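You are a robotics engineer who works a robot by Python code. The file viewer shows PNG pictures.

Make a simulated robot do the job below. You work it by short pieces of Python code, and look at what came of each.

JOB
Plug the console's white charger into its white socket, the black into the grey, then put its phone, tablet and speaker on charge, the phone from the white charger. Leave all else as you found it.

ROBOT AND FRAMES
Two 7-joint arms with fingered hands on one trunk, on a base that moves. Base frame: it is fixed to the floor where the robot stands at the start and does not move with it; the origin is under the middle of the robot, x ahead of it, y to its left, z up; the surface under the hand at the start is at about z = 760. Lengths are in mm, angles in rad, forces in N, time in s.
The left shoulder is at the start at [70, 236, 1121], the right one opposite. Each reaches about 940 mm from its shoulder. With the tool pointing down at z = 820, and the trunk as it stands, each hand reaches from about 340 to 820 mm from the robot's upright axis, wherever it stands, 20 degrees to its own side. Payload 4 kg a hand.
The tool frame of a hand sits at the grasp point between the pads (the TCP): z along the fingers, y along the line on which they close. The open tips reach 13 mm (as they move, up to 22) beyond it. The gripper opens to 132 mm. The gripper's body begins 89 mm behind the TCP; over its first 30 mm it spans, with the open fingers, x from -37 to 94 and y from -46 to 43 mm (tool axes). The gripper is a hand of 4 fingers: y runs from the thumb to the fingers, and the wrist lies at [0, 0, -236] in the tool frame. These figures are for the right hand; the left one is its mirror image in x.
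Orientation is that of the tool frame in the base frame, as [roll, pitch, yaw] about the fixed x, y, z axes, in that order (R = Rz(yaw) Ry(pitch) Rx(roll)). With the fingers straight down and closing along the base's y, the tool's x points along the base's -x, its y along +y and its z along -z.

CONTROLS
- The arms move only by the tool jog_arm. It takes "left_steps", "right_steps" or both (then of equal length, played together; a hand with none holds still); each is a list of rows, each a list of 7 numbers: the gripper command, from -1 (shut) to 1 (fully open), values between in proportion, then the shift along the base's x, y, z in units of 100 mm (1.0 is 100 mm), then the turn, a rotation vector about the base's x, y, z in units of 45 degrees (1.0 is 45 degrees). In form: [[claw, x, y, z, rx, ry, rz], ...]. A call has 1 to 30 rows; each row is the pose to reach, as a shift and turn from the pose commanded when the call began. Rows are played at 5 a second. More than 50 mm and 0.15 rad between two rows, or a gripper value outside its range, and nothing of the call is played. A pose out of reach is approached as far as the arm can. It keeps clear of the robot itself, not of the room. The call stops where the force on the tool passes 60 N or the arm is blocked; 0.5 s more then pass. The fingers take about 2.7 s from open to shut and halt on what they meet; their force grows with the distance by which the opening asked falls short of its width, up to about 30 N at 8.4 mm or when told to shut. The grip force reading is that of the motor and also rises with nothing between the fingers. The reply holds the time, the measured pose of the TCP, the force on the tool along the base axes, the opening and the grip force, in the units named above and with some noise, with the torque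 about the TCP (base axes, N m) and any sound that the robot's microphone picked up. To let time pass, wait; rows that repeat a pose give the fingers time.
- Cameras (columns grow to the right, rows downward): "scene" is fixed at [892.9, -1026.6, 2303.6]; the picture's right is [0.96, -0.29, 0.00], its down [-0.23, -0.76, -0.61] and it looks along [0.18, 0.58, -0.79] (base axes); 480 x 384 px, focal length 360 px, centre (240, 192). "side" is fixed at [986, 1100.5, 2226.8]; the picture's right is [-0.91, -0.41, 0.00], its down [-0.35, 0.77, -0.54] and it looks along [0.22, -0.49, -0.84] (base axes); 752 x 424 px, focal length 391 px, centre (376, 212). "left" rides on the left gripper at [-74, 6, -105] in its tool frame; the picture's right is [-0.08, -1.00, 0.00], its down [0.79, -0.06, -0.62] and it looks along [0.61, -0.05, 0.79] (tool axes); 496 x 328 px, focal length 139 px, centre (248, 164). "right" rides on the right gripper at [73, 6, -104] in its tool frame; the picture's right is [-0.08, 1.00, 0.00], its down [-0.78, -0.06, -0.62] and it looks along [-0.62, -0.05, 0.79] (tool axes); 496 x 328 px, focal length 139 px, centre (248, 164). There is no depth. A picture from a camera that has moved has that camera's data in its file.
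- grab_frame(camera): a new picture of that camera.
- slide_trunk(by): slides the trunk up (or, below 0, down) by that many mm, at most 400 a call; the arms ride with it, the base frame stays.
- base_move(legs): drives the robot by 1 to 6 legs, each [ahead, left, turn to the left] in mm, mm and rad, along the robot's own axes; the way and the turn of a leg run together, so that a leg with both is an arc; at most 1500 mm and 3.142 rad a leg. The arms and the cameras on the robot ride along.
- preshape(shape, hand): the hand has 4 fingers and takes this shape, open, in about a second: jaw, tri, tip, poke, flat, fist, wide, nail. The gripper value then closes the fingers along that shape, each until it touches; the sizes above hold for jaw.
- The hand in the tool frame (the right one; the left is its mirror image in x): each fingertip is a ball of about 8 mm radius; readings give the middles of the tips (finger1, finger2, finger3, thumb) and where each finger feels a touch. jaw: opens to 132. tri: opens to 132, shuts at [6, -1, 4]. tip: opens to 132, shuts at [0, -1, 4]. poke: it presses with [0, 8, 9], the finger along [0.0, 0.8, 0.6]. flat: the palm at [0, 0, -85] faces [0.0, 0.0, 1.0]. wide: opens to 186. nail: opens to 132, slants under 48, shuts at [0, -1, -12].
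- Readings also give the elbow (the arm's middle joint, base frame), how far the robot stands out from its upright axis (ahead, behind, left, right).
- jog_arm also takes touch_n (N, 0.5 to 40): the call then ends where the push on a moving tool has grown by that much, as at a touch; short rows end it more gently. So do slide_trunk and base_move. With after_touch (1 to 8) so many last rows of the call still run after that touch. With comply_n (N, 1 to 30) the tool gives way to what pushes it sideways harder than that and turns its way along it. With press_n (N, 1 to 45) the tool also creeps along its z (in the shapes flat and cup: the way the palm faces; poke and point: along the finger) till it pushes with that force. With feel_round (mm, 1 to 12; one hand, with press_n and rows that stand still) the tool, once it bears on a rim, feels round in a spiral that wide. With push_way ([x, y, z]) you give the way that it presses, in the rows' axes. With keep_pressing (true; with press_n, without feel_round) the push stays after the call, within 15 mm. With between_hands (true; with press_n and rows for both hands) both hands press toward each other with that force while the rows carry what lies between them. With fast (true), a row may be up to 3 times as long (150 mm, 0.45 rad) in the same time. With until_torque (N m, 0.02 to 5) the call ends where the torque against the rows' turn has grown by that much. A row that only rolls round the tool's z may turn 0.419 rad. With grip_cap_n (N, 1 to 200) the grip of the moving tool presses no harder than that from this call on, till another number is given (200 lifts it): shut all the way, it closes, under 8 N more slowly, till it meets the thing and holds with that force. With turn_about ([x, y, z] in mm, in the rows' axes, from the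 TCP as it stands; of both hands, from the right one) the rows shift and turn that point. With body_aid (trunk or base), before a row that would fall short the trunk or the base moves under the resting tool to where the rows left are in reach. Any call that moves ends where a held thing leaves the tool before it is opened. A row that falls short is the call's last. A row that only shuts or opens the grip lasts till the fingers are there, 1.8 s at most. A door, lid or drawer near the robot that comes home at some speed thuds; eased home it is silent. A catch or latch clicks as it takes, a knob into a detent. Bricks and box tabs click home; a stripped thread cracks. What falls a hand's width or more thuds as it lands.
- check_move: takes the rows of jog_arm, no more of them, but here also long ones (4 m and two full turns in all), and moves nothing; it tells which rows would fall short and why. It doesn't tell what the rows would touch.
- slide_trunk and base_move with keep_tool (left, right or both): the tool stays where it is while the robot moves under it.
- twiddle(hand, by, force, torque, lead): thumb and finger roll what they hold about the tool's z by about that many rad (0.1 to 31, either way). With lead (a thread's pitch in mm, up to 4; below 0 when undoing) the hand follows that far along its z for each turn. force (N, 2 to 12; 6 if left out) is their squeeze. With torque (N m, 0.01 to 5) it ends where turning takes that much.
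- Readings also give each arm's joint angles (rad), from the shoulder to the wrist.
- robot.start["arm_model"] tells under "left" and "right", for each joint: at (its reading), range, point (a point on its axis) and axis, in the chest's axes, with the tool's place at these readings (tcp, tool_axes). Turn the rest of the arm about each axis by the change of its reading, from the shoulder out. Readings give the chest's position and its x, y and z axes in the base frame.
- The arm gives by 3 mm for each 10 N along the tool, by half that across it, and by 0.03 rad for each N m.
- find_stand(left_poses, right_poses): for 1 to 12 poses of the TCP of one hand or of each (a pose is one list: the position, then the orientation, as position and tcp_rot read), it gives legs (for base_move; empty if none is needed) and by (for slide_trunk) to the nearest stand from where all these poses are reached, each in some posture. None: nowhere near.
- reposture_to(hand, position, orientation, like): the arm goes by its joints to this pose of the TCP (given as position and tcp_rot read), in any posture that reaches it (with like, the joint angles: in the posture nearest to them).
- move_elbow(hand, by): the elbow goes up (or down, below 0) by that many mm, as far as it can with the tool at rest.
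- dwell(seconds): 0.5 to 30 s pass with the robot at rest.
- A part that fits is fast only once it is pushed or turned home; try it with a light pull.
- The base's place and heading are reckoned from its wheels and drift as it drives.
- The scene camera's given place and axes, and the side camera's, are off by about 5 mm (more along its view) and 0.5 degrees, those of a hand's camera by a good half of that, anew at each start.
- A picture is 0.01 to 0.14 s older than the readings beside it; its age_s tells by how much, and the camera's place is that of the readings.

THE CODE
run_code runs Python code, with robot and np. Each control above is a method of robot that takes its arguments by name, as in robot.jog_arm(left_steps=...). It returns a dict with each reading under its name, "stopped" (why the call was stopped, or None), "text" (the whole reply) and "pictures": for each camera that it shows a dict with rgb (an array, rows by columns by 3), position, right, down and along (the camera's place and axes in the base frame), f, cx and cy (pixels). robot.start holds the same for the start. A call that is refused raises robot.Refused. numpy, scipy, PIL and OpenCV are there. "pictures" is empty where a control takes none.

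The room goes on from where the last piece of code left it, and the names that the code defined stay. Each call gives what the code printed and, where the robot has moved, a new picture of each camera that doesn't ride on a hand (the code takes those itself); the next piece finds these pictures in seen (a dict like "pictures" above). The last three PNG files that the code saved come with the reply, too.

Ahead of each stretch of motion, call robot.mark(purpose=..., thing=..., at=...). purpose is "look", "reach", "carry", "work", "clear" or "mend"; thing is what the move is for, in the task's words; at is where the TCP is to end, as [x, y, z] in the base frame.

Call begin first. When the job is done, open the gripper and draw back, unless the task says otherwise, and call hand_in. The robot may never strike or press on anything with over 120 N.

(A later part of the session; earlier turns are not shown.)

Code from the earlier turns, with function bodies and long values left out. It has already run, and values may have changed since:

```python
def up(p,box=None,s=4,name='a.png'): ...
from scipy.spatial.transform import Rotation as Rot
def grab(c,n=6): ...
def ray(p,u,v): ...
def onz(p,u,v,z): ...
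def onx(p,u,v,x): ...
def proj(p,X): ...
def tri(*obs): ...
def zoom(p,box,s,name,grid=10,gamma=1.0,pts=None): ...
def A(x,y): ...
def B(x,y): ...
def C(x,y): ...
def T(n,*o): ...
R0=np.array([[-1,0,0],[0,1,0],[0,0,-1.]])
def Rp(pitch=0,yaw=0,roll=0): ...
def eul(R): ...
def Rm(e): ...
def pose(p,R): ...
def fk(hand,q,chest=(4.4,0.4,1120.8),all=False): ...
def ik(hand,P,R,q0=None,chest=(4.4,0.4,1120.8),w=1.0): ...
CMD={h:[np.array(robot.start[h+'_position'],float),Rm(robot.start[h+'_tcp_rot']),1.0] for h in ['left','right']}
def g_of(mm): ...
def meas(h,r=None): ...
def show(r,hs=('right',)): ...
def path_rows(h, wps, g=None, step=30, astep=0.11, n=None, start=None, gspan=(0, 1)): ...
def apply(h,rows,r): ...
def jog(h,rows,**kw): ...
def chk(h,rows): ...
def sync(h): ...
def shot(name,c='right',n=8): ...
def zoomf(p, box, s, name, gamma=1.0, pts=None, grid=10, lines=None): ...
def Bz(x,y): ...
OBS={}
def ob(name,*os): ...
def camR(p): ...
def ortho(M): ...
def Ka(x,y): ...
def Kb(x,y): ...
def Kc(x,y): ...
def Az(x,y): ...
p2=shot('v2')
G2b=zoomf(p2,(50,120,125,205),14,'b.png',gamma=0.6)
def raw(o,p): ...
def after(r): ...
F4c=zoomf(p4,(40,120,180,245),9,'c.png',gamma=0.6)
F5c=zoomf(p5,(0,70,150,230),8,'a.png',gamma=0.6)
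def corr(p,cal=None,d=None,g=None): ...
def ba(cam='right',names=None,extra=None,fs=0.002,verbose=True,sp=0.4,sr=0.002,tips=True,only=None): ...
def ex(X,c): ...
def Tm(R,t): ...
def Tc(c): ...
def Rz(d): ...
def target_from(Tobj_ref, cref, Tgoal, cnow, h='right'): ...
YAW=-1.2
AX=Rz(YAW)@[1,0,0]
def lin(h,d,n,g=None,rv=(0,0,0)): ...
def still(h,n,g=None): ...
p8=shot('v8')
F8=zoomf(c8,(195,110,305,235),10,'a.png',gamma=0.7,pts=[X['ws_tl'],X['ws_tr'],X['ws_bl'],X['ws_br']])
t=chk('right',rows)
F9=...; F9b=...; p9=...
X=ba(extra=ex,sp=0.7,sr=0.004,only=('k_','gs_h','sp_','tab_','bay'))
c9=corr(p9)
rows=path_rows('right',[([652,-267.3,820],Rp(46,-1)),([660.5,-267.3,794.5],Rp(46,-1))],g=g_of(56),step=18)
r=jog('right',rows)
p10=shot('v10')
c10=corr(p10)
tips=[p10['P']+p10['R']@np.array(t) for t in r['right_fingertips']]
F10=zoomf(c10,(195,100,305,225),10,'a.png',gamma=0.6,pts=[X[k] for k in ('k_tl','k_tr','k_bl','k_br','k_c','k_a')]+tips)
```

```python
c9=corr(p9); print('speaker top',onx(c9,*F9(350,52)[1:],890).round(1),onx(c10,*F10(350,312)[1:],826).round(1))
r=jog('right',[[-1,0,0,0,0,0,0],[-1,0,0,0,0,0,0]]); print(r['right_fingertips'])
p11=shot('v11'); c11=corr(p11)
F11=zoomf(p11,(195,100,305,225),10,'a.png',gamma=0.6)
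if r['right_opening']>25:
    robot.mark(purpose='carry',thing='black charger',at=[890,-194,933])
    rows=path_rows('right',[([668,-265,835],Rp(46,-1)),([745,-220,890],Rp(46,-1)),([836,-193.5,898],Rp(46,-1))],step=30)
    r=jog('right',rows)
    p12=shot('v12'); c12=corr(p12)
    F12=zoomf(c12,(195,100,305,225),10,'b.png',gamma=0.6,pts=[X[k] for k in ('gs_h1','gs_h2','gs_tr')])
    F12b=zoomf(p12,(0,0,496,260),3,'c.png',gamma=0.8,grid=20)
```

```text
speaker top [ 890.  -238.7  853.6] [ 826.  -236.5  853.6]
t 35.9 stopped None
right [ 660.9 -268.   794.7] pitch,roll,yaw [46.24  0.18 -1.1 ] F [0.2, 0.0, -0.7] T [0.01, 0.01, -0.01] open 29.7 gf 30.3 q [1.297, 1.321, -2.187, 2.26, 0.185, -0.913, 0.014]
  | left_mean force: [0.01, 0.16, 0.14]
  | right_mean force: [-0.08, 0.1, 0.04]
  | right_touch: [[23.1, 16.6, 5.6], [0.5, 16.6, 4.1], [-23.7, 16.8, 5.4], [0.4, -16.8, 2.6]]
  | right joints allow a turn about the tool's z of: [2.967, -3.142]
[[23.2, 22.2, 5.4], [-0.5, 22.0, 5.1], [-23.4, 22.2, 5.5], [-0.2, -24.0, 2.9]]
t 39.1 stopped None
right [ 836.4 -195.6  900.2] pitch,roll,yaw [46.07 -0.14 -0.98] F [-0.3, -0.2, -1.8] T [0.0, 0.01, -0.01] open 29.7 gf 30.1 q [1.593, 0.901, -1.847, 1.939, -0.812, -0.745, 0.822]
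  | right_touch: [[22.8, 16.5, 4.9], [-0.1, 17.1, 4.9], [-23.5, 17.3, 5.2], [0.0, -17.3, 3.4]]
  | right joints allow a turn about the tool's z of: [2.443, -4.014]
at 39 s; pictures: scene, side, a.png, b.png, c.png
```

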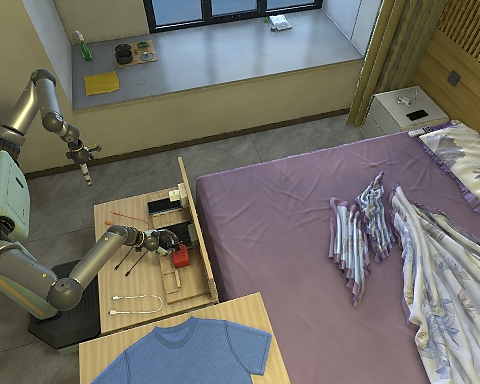

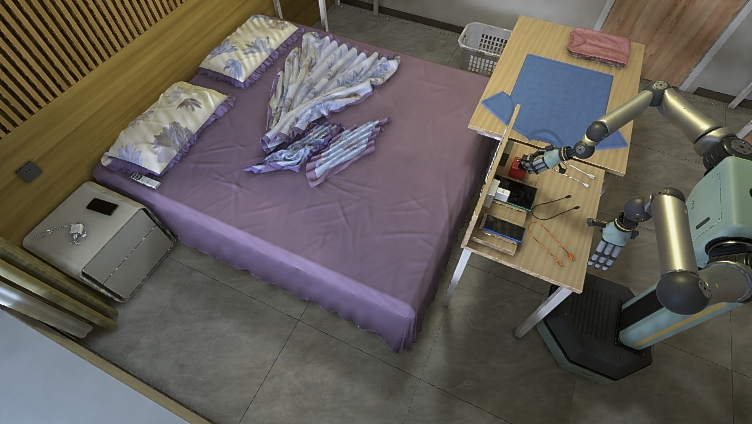

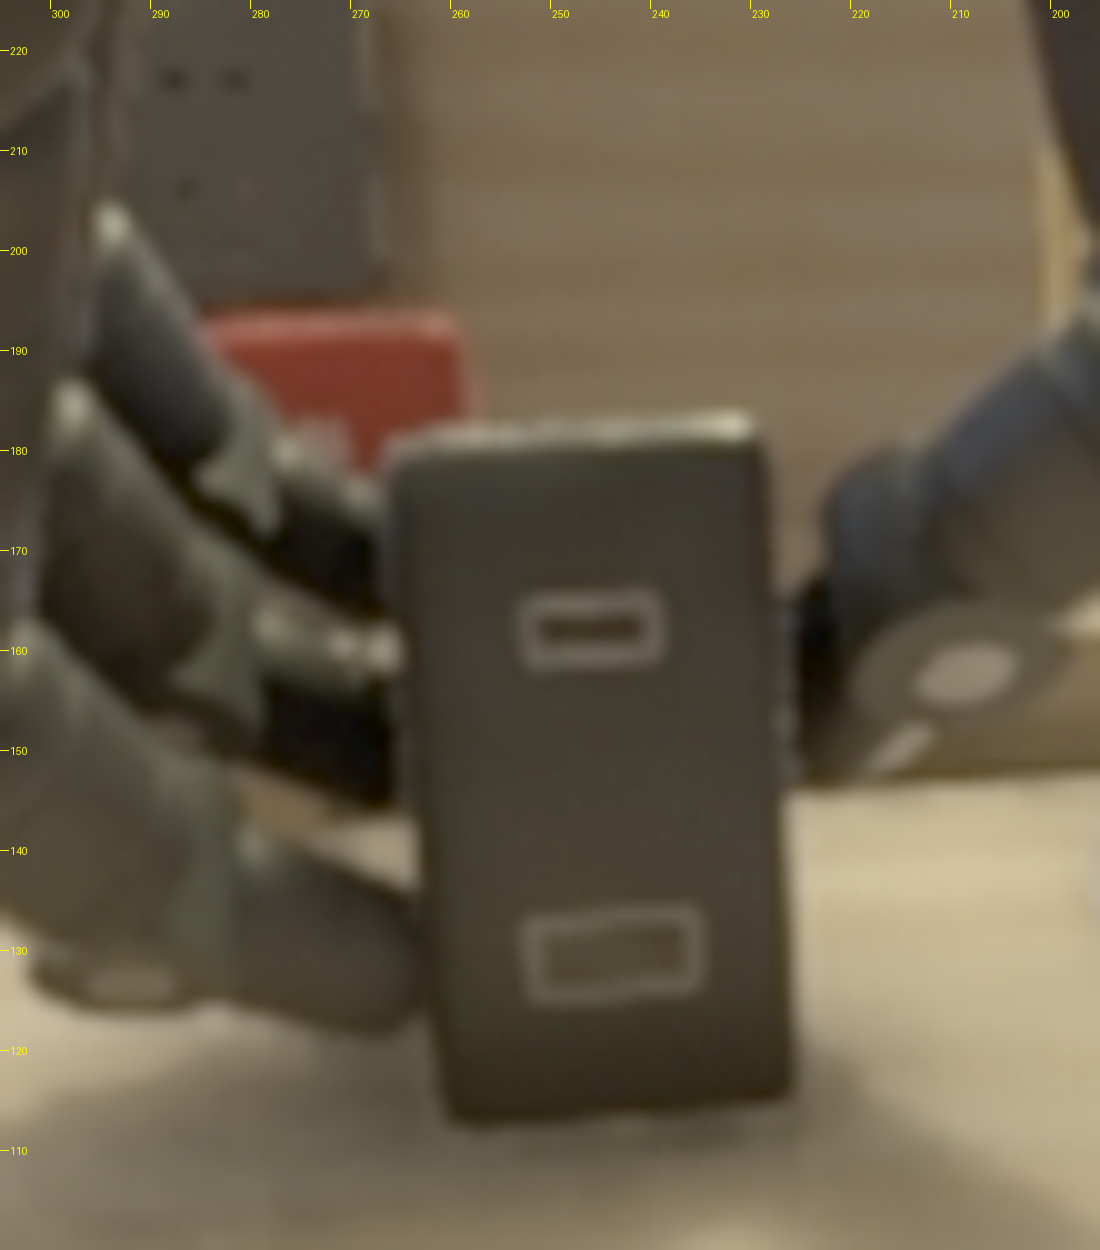

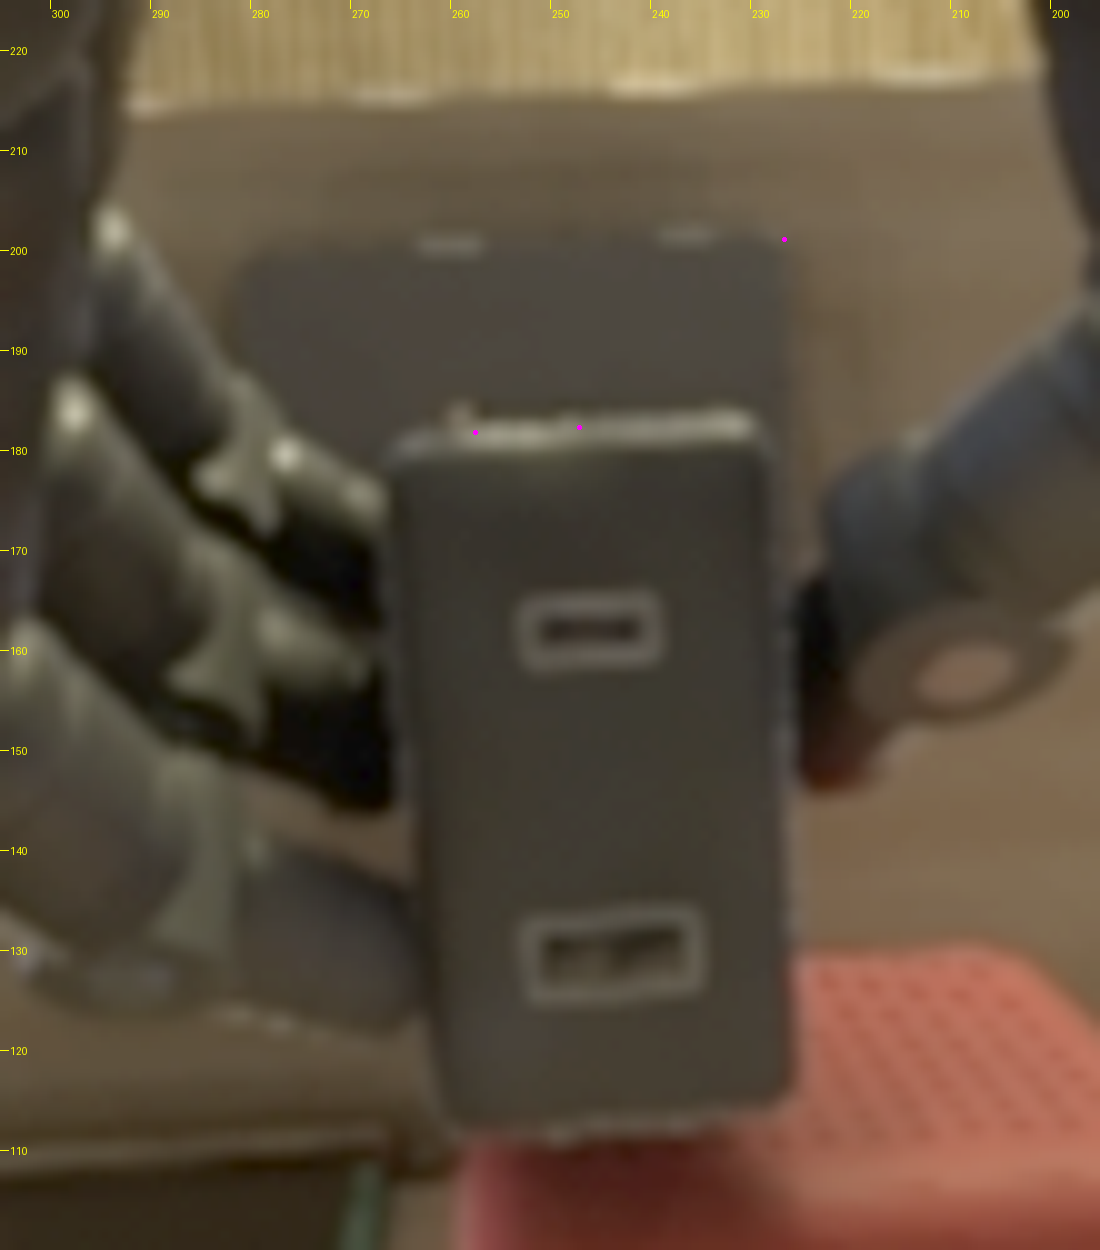

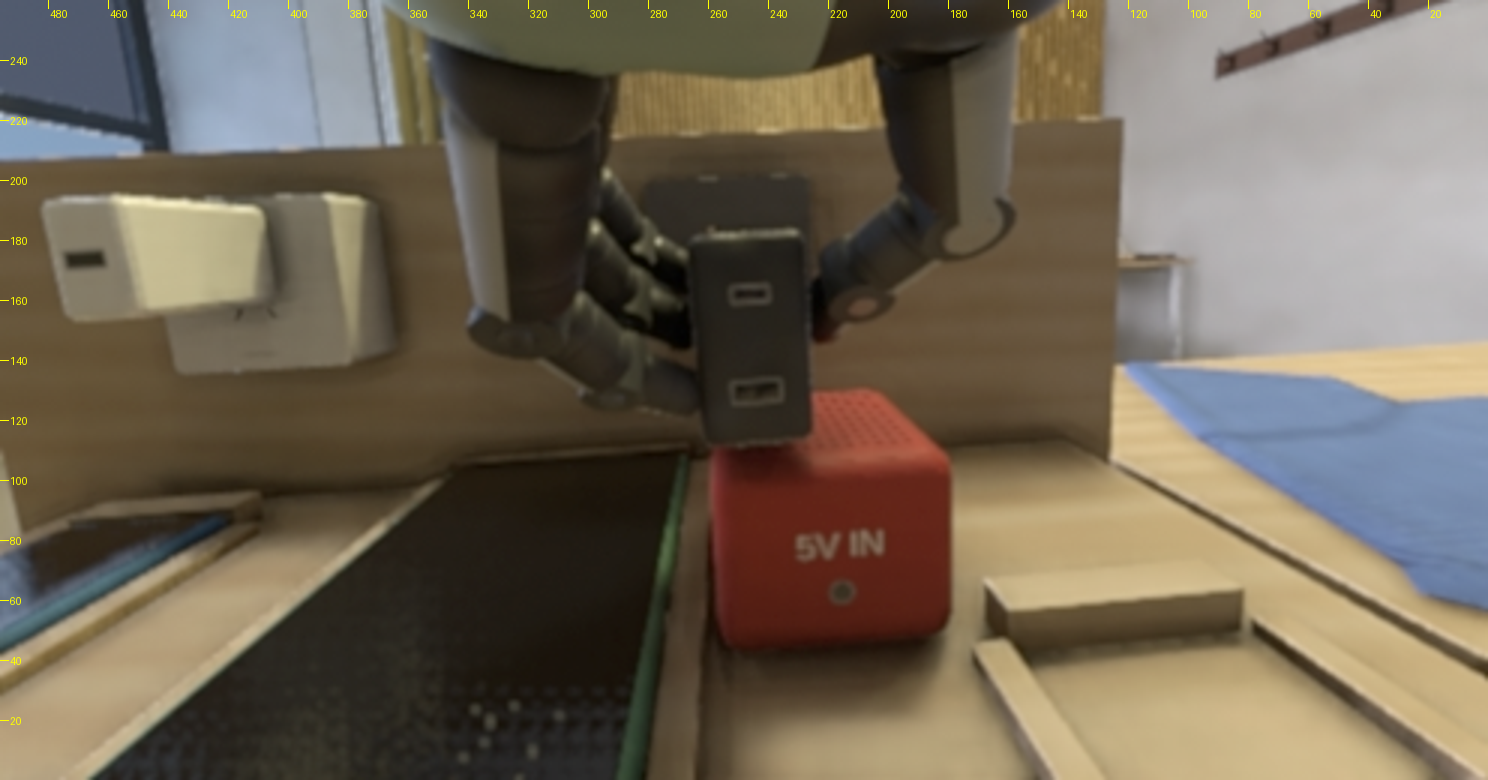

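```python
ob('k_c',raw(F10(574,637),p10)); ob('k_a',raw(F10(593,962),p10)); ob('k_bl',raw(F10(424,1136),p10)); ob('k_br',raw(F10(777,1107),p10))
ob('gs_h1',raw(F10(176,82),p10)); ob('gs_h2',raw(F10(235,81),p10))
ob('gs_tr',raw(F12(790,235),p12)); ob('sp_port',F12b(842,592)); ob('ws_bl',F12b(176,374)); ob('ws_br',F12b(349,367)); ob('ws_tr',F12b(326,194))
ob('bay_tl',F12b(1008,614))
ob('gs_tl',raw(F12(238,258),p12),F5c(208,113))
ob('wc_port',F12b(85,260),raw(F8(508,680),p8),F9b(326,198))
OBS['wc_port']=[OBS['wc_port'][0],OBS['wc_port'][2]]
X=ba(extra=ex,sp=0.7,sr=0.004,only=('k_','gs_','sp_','ws_','bay','wc'))
p11['d']=p10['d']; c11=corr(p11); c12=corr(p12); print(p12['d'],p10['d'],p10['position'],p11['position'])
xr=X['k_c'][0]
pc=onx(c11,245.9,162.0,xr); pa=onx(c11,243.8,129.5,xr); print(pc,pa)
```

```text
cost 66.4 cal [-0.03  1.67 -7.23] [-0.232  0.057 -0.187] -0.0008 sd [0.88 0.93 2.07] [0.22 0.15 0.13] drift {0: array([ 0.6014,  1.4771, -0.0039])}
k_tl [ 646.  -251.1  818.9] [2.2 1.1 1.1] [[0.2, 0.5], [0.5, -0.2], [-0.2, -0.0], [-0.2, -0.1]]
k_tr [ 644.9 -282.3  819. ] [2.3 1.2 1.1] [[-0.5, -0.1], [-0.2, 0.2], [0.1, -0.2], [0.2, 0.1]]
k_bl [ 644.  -251.2  762. ] [2.3 1.1 1.1] [[0.2, 0.2], [0.0, -0.5], [0.1, -0.0], [-0.1, -0.4], [-0.1, 0.2]]
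k_br [ 644.7 -282.1  761.4] [2.4 1.1 1.2] [[-0.2, -0.4], [0.0, -0.2], [0.1, -0.1], [0.1, 0.1], [-0.0, 0.1]]
k_c [ 642.6 -266.4  804.1] [2.3 1.1 1.1] [[-0.1, -0.0], [-0.1, 0.5], [-0.0, -0.0], [-0.0, 0.0], [0.1, -0.1]]
ws_bl [926.2  85.5 872. ] [2.5 1.6 1.5] [[-0.5, 0.7], [-0.3, 0.2], [0.3, -0.3]]
ws_br [924.3   1.3 871. ] [2.3 1.3 1.4] [[0.7, -0.2], [0.6, 0.6], [0.1, -0.5], [-0.6, 0.1]]
ws_h1 [925.4  52.3 929.3] [2.4 1.2 1.2] [[-0.3, 0.1], [-0.1, -0.1], [-0.0, 0.0], [0.2, -0.3]]
ws_h2 [925.1  35.7 929.2] [2.4 1.1 1.2] [[-0.1, 0.0], [0.1, -0.1], [-0.2, 0.1], [0.1, -0.1]]
ws_h3 [925.4  52.2 900.1] [2.4 1.4 1.2] [[0.5, -0.1], [0.1, -0.3], [-0.3, 0.1]]
ws_h4 [925.1  36.2 900.1] [2.4 1.2 1.2] [[-0.0, -0.0], [-0.0, 0.1], [0.0, 0.1]]
gs_bl [ 921.4 -152.5  872.5] [2.3 1.4 1.3] [[-0.1, 0.5], [-0.2, 0.1], [0.2, 0.1]]
ws_tl [926.1  87.2 957.4] [2.5 1.3 1.3] [[-0.1, -0.3], [0.0, -0.1], [0.0, 0.2]]
ws_tr [9.243e+02 7.000e-01 9.574e+02] [2.3 1.1 1.2] [[0.6, -0.4], [0.1, -0.0], [-0.0, -0.1], [-0.2, 0.3]]
gs_h1 [ 920.8 -187.   929.1] [2.3 1.4 1.2] [[0.2, 0.1], [-0.0, 0.1], [-0.1, 0.1], [0.0, -0.1]]
gs_h2 [ 920.4 -203.   929.1] [2.3 1.4 1.2] [[-0.2, 0.1], [0.0, 0.2], [0.1, -0.1], [-0.1, 0.1]]
gs_h3 [ 920.8 -187.4  900.1] [2.3 1.5 1.2] [[0.0, -0.0], [-0.0, -0.0]]
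gs_h4 [ 920.5 -203.   900.1] [2.3 1.5 1.2] [[-0.0, 0.1], [0.0, -0.0]]
gs_e [ 920.6 -195.1  911.5] [2.3 1.5 1.4] [[0.1, -0.3], [-0.0, 0.2]]
gs_tr [ 919.8 -236.3  956.3] [2.3 1.5 1.3] [[0.2, -0.1], [-0.0, -0.1], [-0.1, 0.1]]
gs_br [ 919.8 -236.7  872.7] [2.3 1.7 1.3] [[0.1, 0.0], [-0.1, -0.3]]
sp_port [ 822.1 -219.4  811.7] [2.3 1.2 1.2] [[0.8, 0.3], [-0.0, 0.2], [0.1, 0.1], [0.1, 0.6], [-0.4, -2.2]]
k_a [ 642.4 -266.3  776.5] [2.3 1.1 1.2] [[-0.1, 0.1], [-0.0, 0.0], [0.1, -0.1]]
k_fl [ 691.  -251.9  819. ] [2.4 1.2 1.2] [[-0.1, -0.2], [-0.2, 0.6], [1.0, -0.1]]
bay_tl [ 823.3 -273.6  799.5] [2.8 1.5 1.8] [[-0.1, -0.3], [-4.4, -2.8], [0.4, 0.4]]
wc_port [878.3  50.2 928.8] [4.8 5.3 1.3] [[-0.0, -0.0], [0.0, 0.1]]
gs_tl [ 921.6 -151.7  956. ] [2.3 1.3 1.3] [[0.4, -0.1], [-0.4, 0.1]]
[-0.29653259 -0.31863295  0.23973544  0.00050549  0.00046951 -0.00280375] [ 4.93891447e-01  4.08782494e-01  3.65275493e-01 -1.70423286e-03
  5.04917687e-04  3.55113746e-04] [ 535.2 -259.4  814.5] [ 535.2 -259.5  814.3]
[ 642.63986971 -267.98242675  804.43714956] [ 642.63986971 -268.1875103   776.68908482]
at 39 s; pictures: none, as the robot has not moved
```

```python
Tk=Tm(Rz(-0.6),np.array([690.6,-268.6,790.5]))
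holeG=(X['gs_h1']+X['gs_h2'])/2
Pt,Rt,Tn=target_from(Tk,c11,Tm(Rz(YAW),holeG-AX*(16+6)),c12)
print(Pt,Rot.from_matrix(Rt@R0.T).as_euler('yxz',degrees=True),Tn[:3,3])
rows=path_rows('right',[(Pt-AX*10,Rt),(Pt,Rt)],step=12)
r=jog('right',rows)
p13=shot('v13'); c13=corr(p13)
Tn=Tc(c13)@np.linalg.inv(Tc(c11))@Tk; print('front face now',Tn[:3,3],Rot.from_matrix(Tn[:3,:3]).as_euler('xyz',degrees=True))
F13=zoomf(c13,(195,100,305,225),10,'a.png',gamma=0.6,pts=[X[k] for k in ('gs_tl','gs_tr','gs_bl','gs_br')])
F13b=zoomf(c13,(0,0,496,260),3,'b.png',gamma=0.8,grid=20,pts=[X[k] for k in ('ws_tr','ws_br','ws_bl','sp_port','bay_tl','panel_tr','wc_port')])
```

```text
[ 867.78977579 -192.21118136  932.48941952] [-46.33643678   0.50760342  -1.84922949] [ 866.83327938 -195.37208617  894.4722357 ]
t 40.6 stopped None
right [ 868.1 -193.7  934.1] pitch,roll,yaw [46.53  0.34 -1.91] F [-0.7, -0.3, -1.1] T [-0.02, -0.02, 0.02] open 29.7 gf 29.6 q [1.63, 0.853, -1.787, 1.85, -0.885, -0.679, 0.843]
  | right_touch: [[23.7, 16.4, 4.9], [-0.6, 16.9, 5.0], [-23.7, 17.3, 4.8], [0.3, -16.9, 2.8]]
  | right joints allow a turn about the tool's z of: [2.443, -4.189]
front face now [ 899.57051526 -194.46258844  928.36687629] [-0.04238166 -0.10070709 -1.30329169]
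at 41 s; pictures: scene, side, a.png, b.png
```

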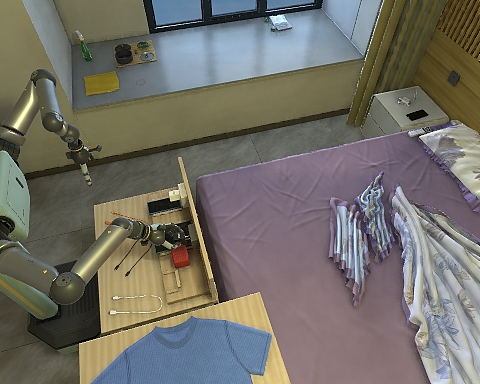

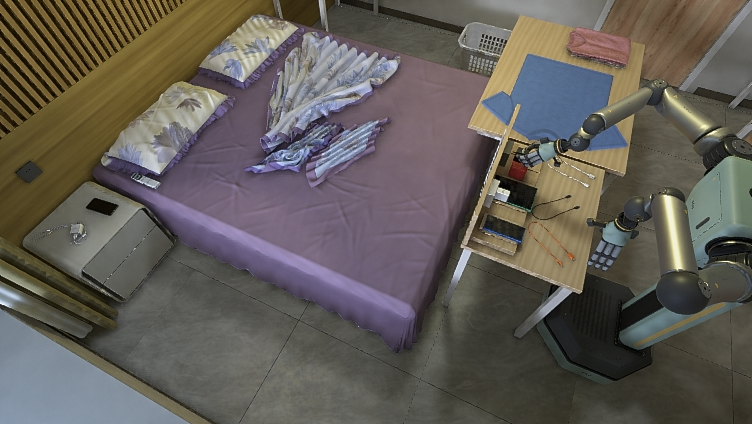

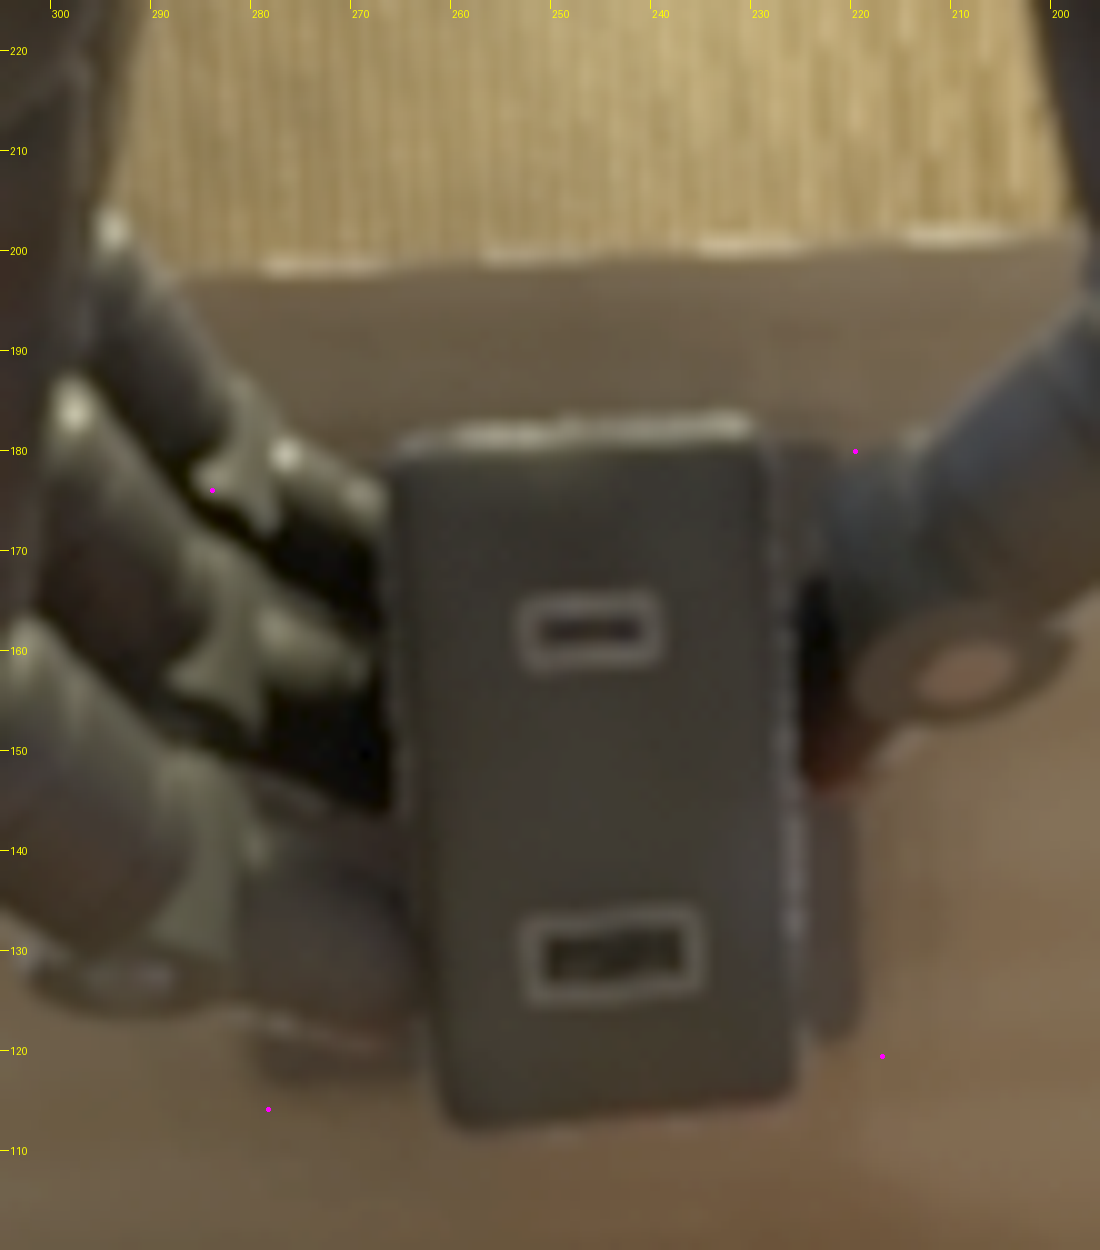

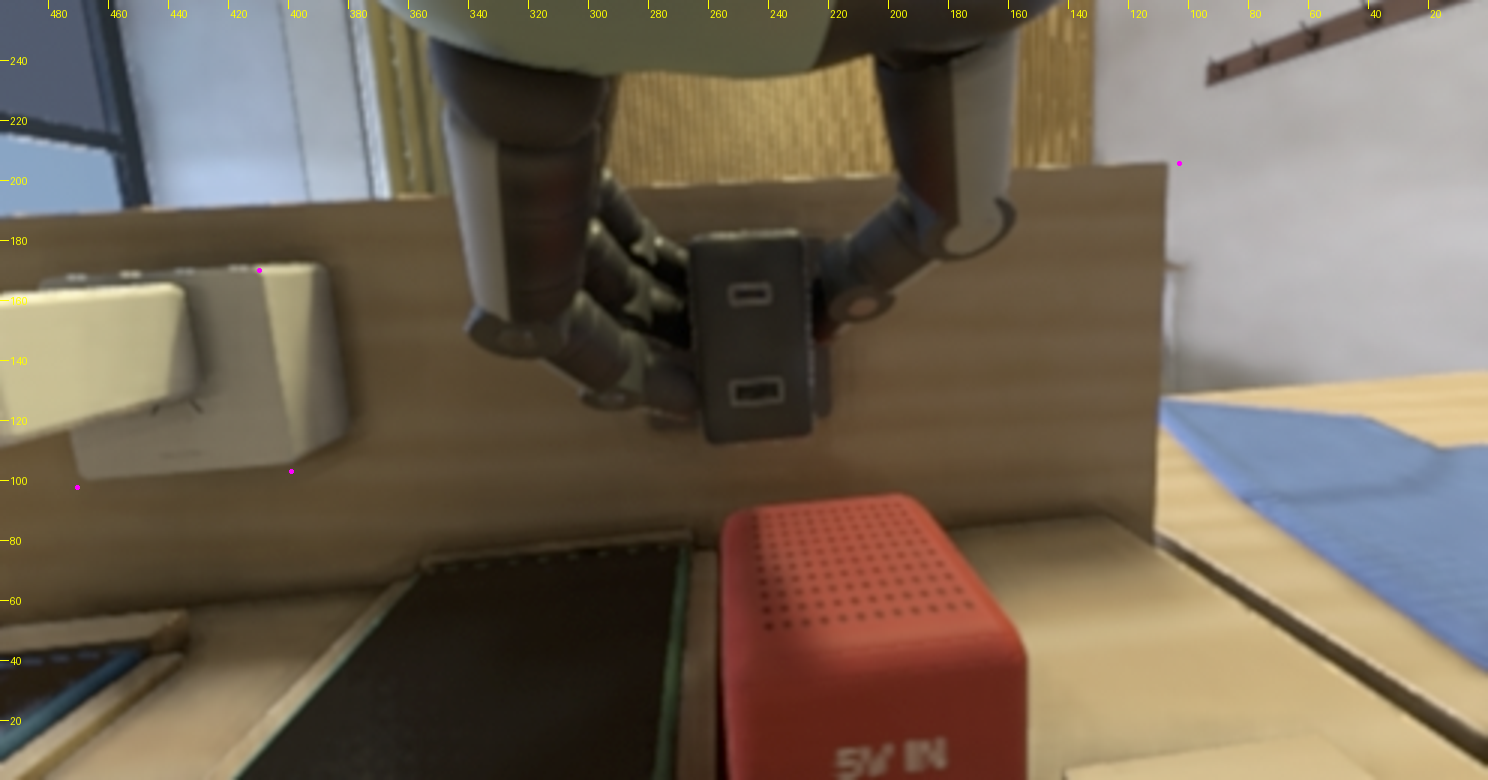

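```python
ob('ws_tr',raw(F13b(259,265),p13)); ob('ws_br',raw(F13b(293,463),p13)); ob('ws_bl',raw(F13b(81,481),p13))
ob('gs_br',raw(F13(860,1044),p13)); ob('gs_bl',raw(F13(255,1088),p13)); ob('panel_tr',raw(F13b(1168,161),p13),F12b(1123,118),F9b(871,127))
OBS['bay_tl']=[OBS['bay_tl'][0]]
X=ba(extra=ex,sp=1.0,sr=0.004,only=('gs_','ws_','panel'))
p11['d']=p10['d']; c11=corr(p11); c13=corr(p13); print(p13['d'],p12['d'])
xr=X['k_c'][0]; pc=onx(c11,245.9,162.0,xr); pa=onx(c11,243.8,129.5,xr); print(pc,pa)
Tk=Tm(Rz(-0.6),(pc+pa)/2+[48,-0.5,0])
holeG=(X['gs_h1']+X['gs_h2'])/2
Tn=Tc(c13)@np.linalg.inv(Tc(c11))@Tk; print('front face now',Tn[:3,3],Rot.from_matrix(Tn[:3,:3]).as_euler('xyz',degrees=True),'hole',holeG)
tip=Tn[:3,3]+Tn[:3,0]*16; d=holeG-tip; print(d,d-AX*(d@AX))
```

```text
cost 48.4 cal [-0.21  1.63 -7.48] [-0.298  0.123 -0.25 ] -0.0002 sd [0.92 0.93 2.26] [0.22 0.16 0.13] drift {0: array([ 0.5846,  0.418 , -0.0021])}
ws_bl [927.5  86.7 871.8] [2.6 1.6 1.4] [[-0.5, 0.6], [-0.3, 0.1], [0.1, -0.5], [0.1, 0.1]]
ws_br [925.9   2.  871.6] [2.4 1.3 1.4] [[0.7, -0.1], [0.5, 0.7], [-0.0, -0.4], [-0.9, 0.6], [0.1, -0.3]]
ws_h1 [926.8  53.5 929.8] [2.5 1.3 1.2] [[-0.4, 0.1], [-0.1, -0.1], [0.0, -0.0], [0.1, -0.2]]
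ws_h2 [926.5  36.8 929.7] [2.5 1.3 1.2] [[-0.1, 0.1], [0.1, -0.1], [-0.2, 0.1], [0.1, -0.1]]
ws_h3 [926.8  53.3 900.5] [2.5 1.4 1.3] [[0.5, -0.1], [0.0, -0.2], [-0.2, 0.1]]
ws_h4 [926.5  37.2 900.5] [2.5 1.3 1.3] [[-0.0, 0.0], [-0.0, 0.1], [0.1, 0.0]]
gs_bl [ 923.3 -151.8  872.8] [2.4 1.3 1.3] [[-0.1, 0.5], [-0.2, 0.0], [0.3, 0.0], [-0.1, -0.1]]
ws_tl [927.4  88.6 958.1] [2.6 1.4 1.3] [[-0.1, -0.3], [0.1, -0.1], [-0.0, 0.2]]
ws_tr [925.8   1.9 958.1] [2.4 1.2 1.3] [[0.6, -0.4], [0.3, 0.0], [0.1, -0.1], [-0.2, 0.4], [-0.2, -0.1]]
gs_h1 [ 922.8 -186.5  929.6] [2.4 1.4 1.2] [[0.1, 0.1], [-0.1, 0.1], [-0.0, 0.1], [0.0, -0.1]]
gs_h2 [ 922.5 -202.6  929.6] [2.4 1.4 1.2] [[-0.2, 0.1], [-0.0, 0.2], [0.2, -0.1], [-0.1, 0.0]]
gs_h3 [ 922.8 -186.8  900.5] [2.4 1.4 1.3] [[-0.0, -0.1], [0.0, 0.0]]
gs_h4 [ 922.5 -202.4  900.5] [2.4 1.5 1.3] [[-0.1, 0.0], [0.1, -0.0]]
gs_e [ 922.6 -194.6  911.9] [2.4 1.5 1.4] [[-0.0, -0.4], [0.0, 0.2]]
gs_tr [ 922.  -236.5  956.8] [2.4 1.5 1.3] [[-0.1, -0.1], [-0.2, -0.1], [0.3, 0.1]]
gs_br [ 921.9 -236.1  872.8] [2.4 1.5 1.3] [[0.0, -0.2], [0.0, -0.4], [-0.0, 0.5]]
panel_tr [ 947.5 -434.5  987.4] [3.5 3.1 1.6] [[0.0, 0.2], [0.5, -0.4], [-0.1, -0.1], [0.1, 0.1], [-0.2, 0.2]]
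gs_tl [ 923.5 -151.4  956.5] [2.4 1.4 1.3] [[0.4, -0.1], [-0.5, 0.1]]
[-1.37795464e+00 -5.77417589e-01 -8.59411224e-01  4.77202973e-03
 -6.08754439e-04 -2.63665920e-04] [ 0.00648608 -0.27610525  0.0194802   0.00103519 -0.00204495 -0.00110826]
[ 643.94373567 -268.4104489   804.56961533] [ 643.94373567 -268.66952346  776.64576148]
front face now [ 899.04083765 -195.86795123  927.05534768] [ 0.00494043  0.12960496 -1.30411938] hole [ 922.6153895  -194.52972862  929.62877266]
[7.57873716 1.70236906 2.60961748] [0.03896783 1.86030471 2.60961748]
at 41 s; pictures: none, as the robot has not moved
```

```python
robot.mark(purpose='work',thing='black charger',at=[892,-192.5,935])
rows=[[-1,*((AX*s+[0,1.5,1.5])/100).tolist(),0,0,0] for s in (3,5.5,8,10,12,14)]
r=jog('right',rows,touch_n=3)
r=jog('right',still('right',4),press_n=28,feel_round=4,push_way=AX.tolist()); sync('right')
p14=shot('v14'); c14=corr(p14)
F14=zoomf(c14,(195,100,305,225),10,'a.png',gamma=0.6,pts=[X[k] for k in ('gs_tl','gs_tr','gs_bl','gs_br')])
s=grab('scene',20); zoom(s,(168,210,208,250),20,'b.png',gamma=0.6)
s=grab('side',20); zoom(s,(492,132,532,172),20,'c.png',gamma=0.6)
```

```text
t 42.0 stopped stopped in row 4 (right hand): the force on the tool changed by as much as was asked; the commanded pose now lies on the row's line, as far along as the tool got
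right [ 874.8 -190.9  935.2] pitch,roll,yaw [46.53  0.34 -1.91] F [-0.2, -0.4, -1.6] T [0.0, 0.06, 0.03] open 30.0 gf 30.0 q [1.63, 0.843, -1.782, 1.831, -0.887, -0.67, 0.836]
  | right_touch: [[23.8, 17.1, 4.9], [0.3, 17.0, 5.0], [-23.2, 16.7, 5.2], [-0.4, -17.1, 3.0]]
  | right joints allow a turn about the tool's z of: [5.76, -4.189]
  | stopped in row 4 (right hand): the force on the tool changed by as much as was asked; the commanded pose now lies on the row's line, as far along as the tool got
t 59.1 stopped None
right [ 873.7 -188.1  932.5] pitch,roll,yaw [46.41  0.34 -1.91] F [-3.0, 0.8, -1.6] T [0.0, 0.08, 0.04] open 30.0 gf 30.0 q [1.59, 0.84, -1.733, 1.826, -0.904, -0.684, 0.822]
  | left_mean force: [0.03, 0.01, 0.0]
  | right_mean force: [-3.94, 0.1, -1.14]
  | right_touch: [[23.3, 15.5, 5.5], [-0.3, 16.3, 6.0], [-23.4, 16.3, 4.8], [0.4, -17.6, 3.0]]
  | right joints allow a turn about the tool's z of: [5.76, -4.189]
  | the right tool went since the first touch: [0.1, 3.0, -2.1]
at 59 s; pictures: scene, side, a.png, b.png, c.png
```

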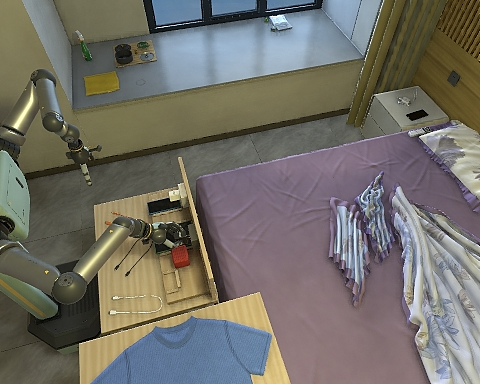

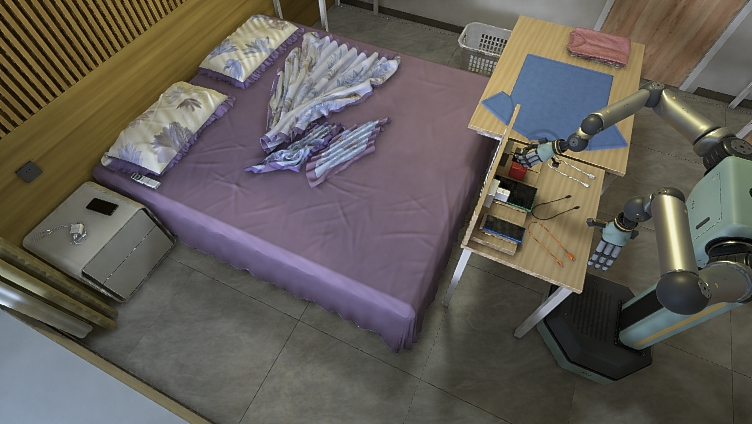

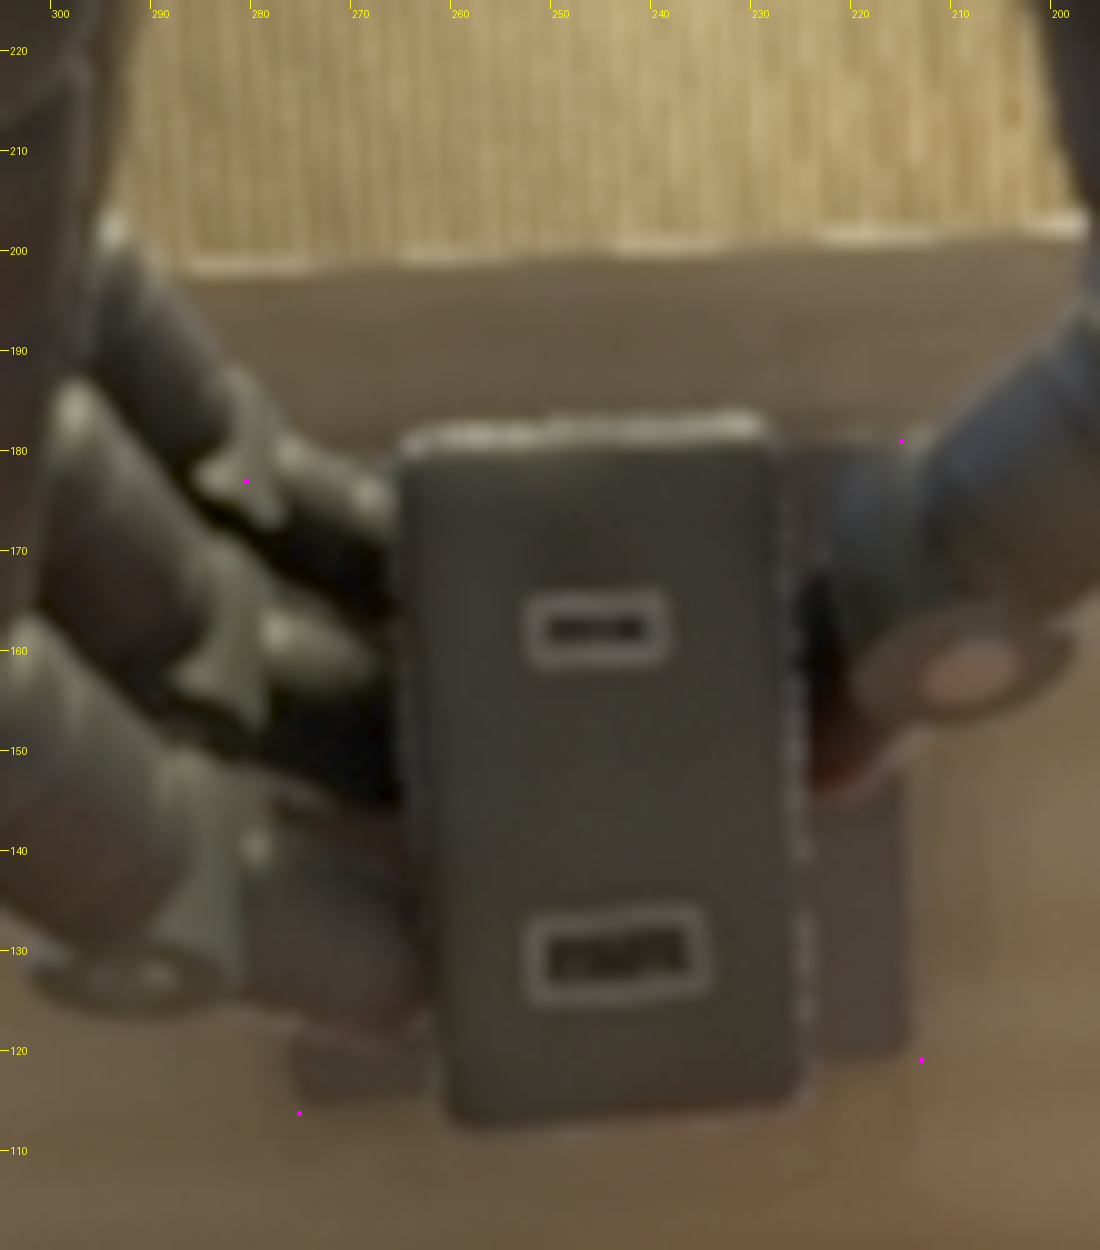

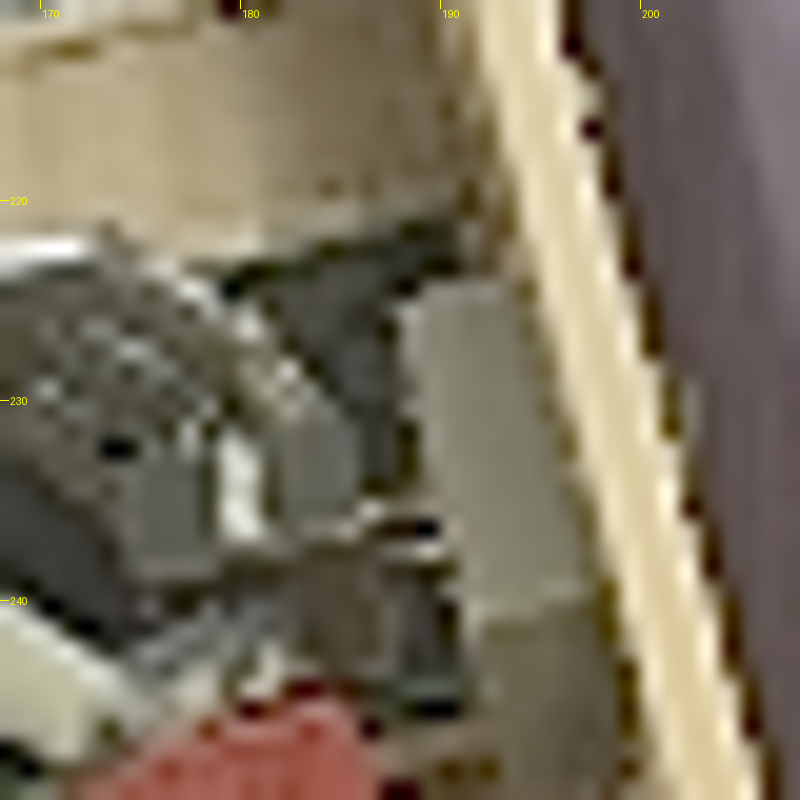

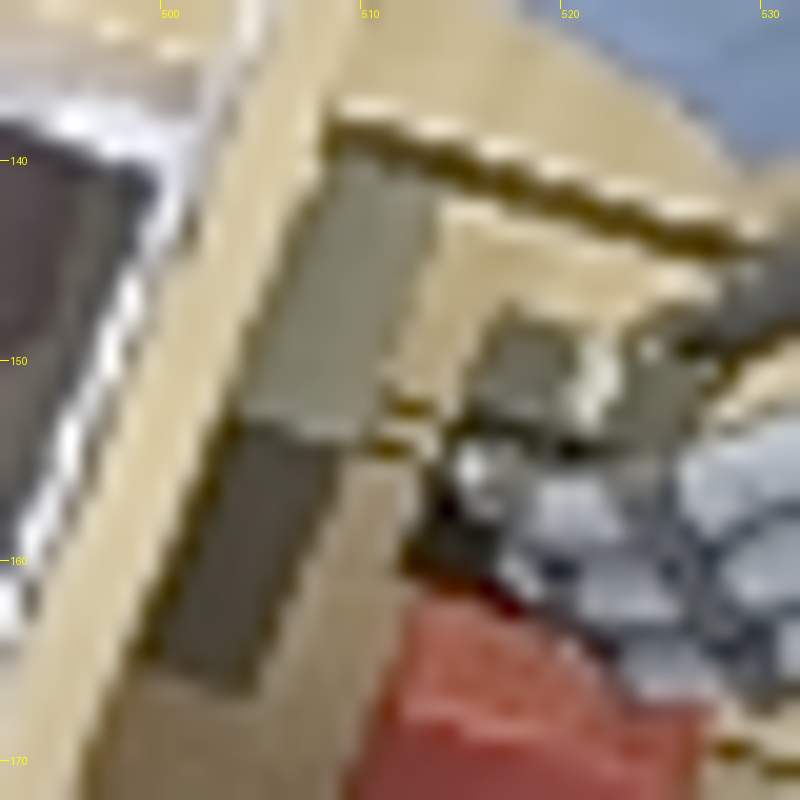

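```python
F14b=zoomf(c14,(0,0,496,260),3,'a.png',gamma=0.8,grid=20,pts=[X[k] for k in ('ws_tr','ws_br','ws_bl','sp_port','panel_tr')])
def enh(p,box,s,name,lo=None,hi=None,flip=True,pts=None):
    a=p['rgb'][box[1]:box[3],box[0]:box[2]].astype(float)
    lo=np.percentile(a,1) if lo is None else lo; hi=np.percentile(a,99) if hi is None else hi
    q=dict(p); b=p['rgb'].astype(float); q['rgb']=np.clip((b-lo)/(hi-lo)*255,0,255).astype(np.uint8)
    f=zoomf(q,box,s,name,pts=pts,grid=5 if s>=14 else 10)
    return lambda x,y:(p,)+f(x,y)[1:]
E14=enh(p14,(205,105,290,150),16,'b.png',lo=30,hi=120)
E2=enh(p2,(100,160,130,205),24,'c.png',lo=50,hi=180)
```

```text
at 59 s; pictures: a.png, b.png, c.png
```

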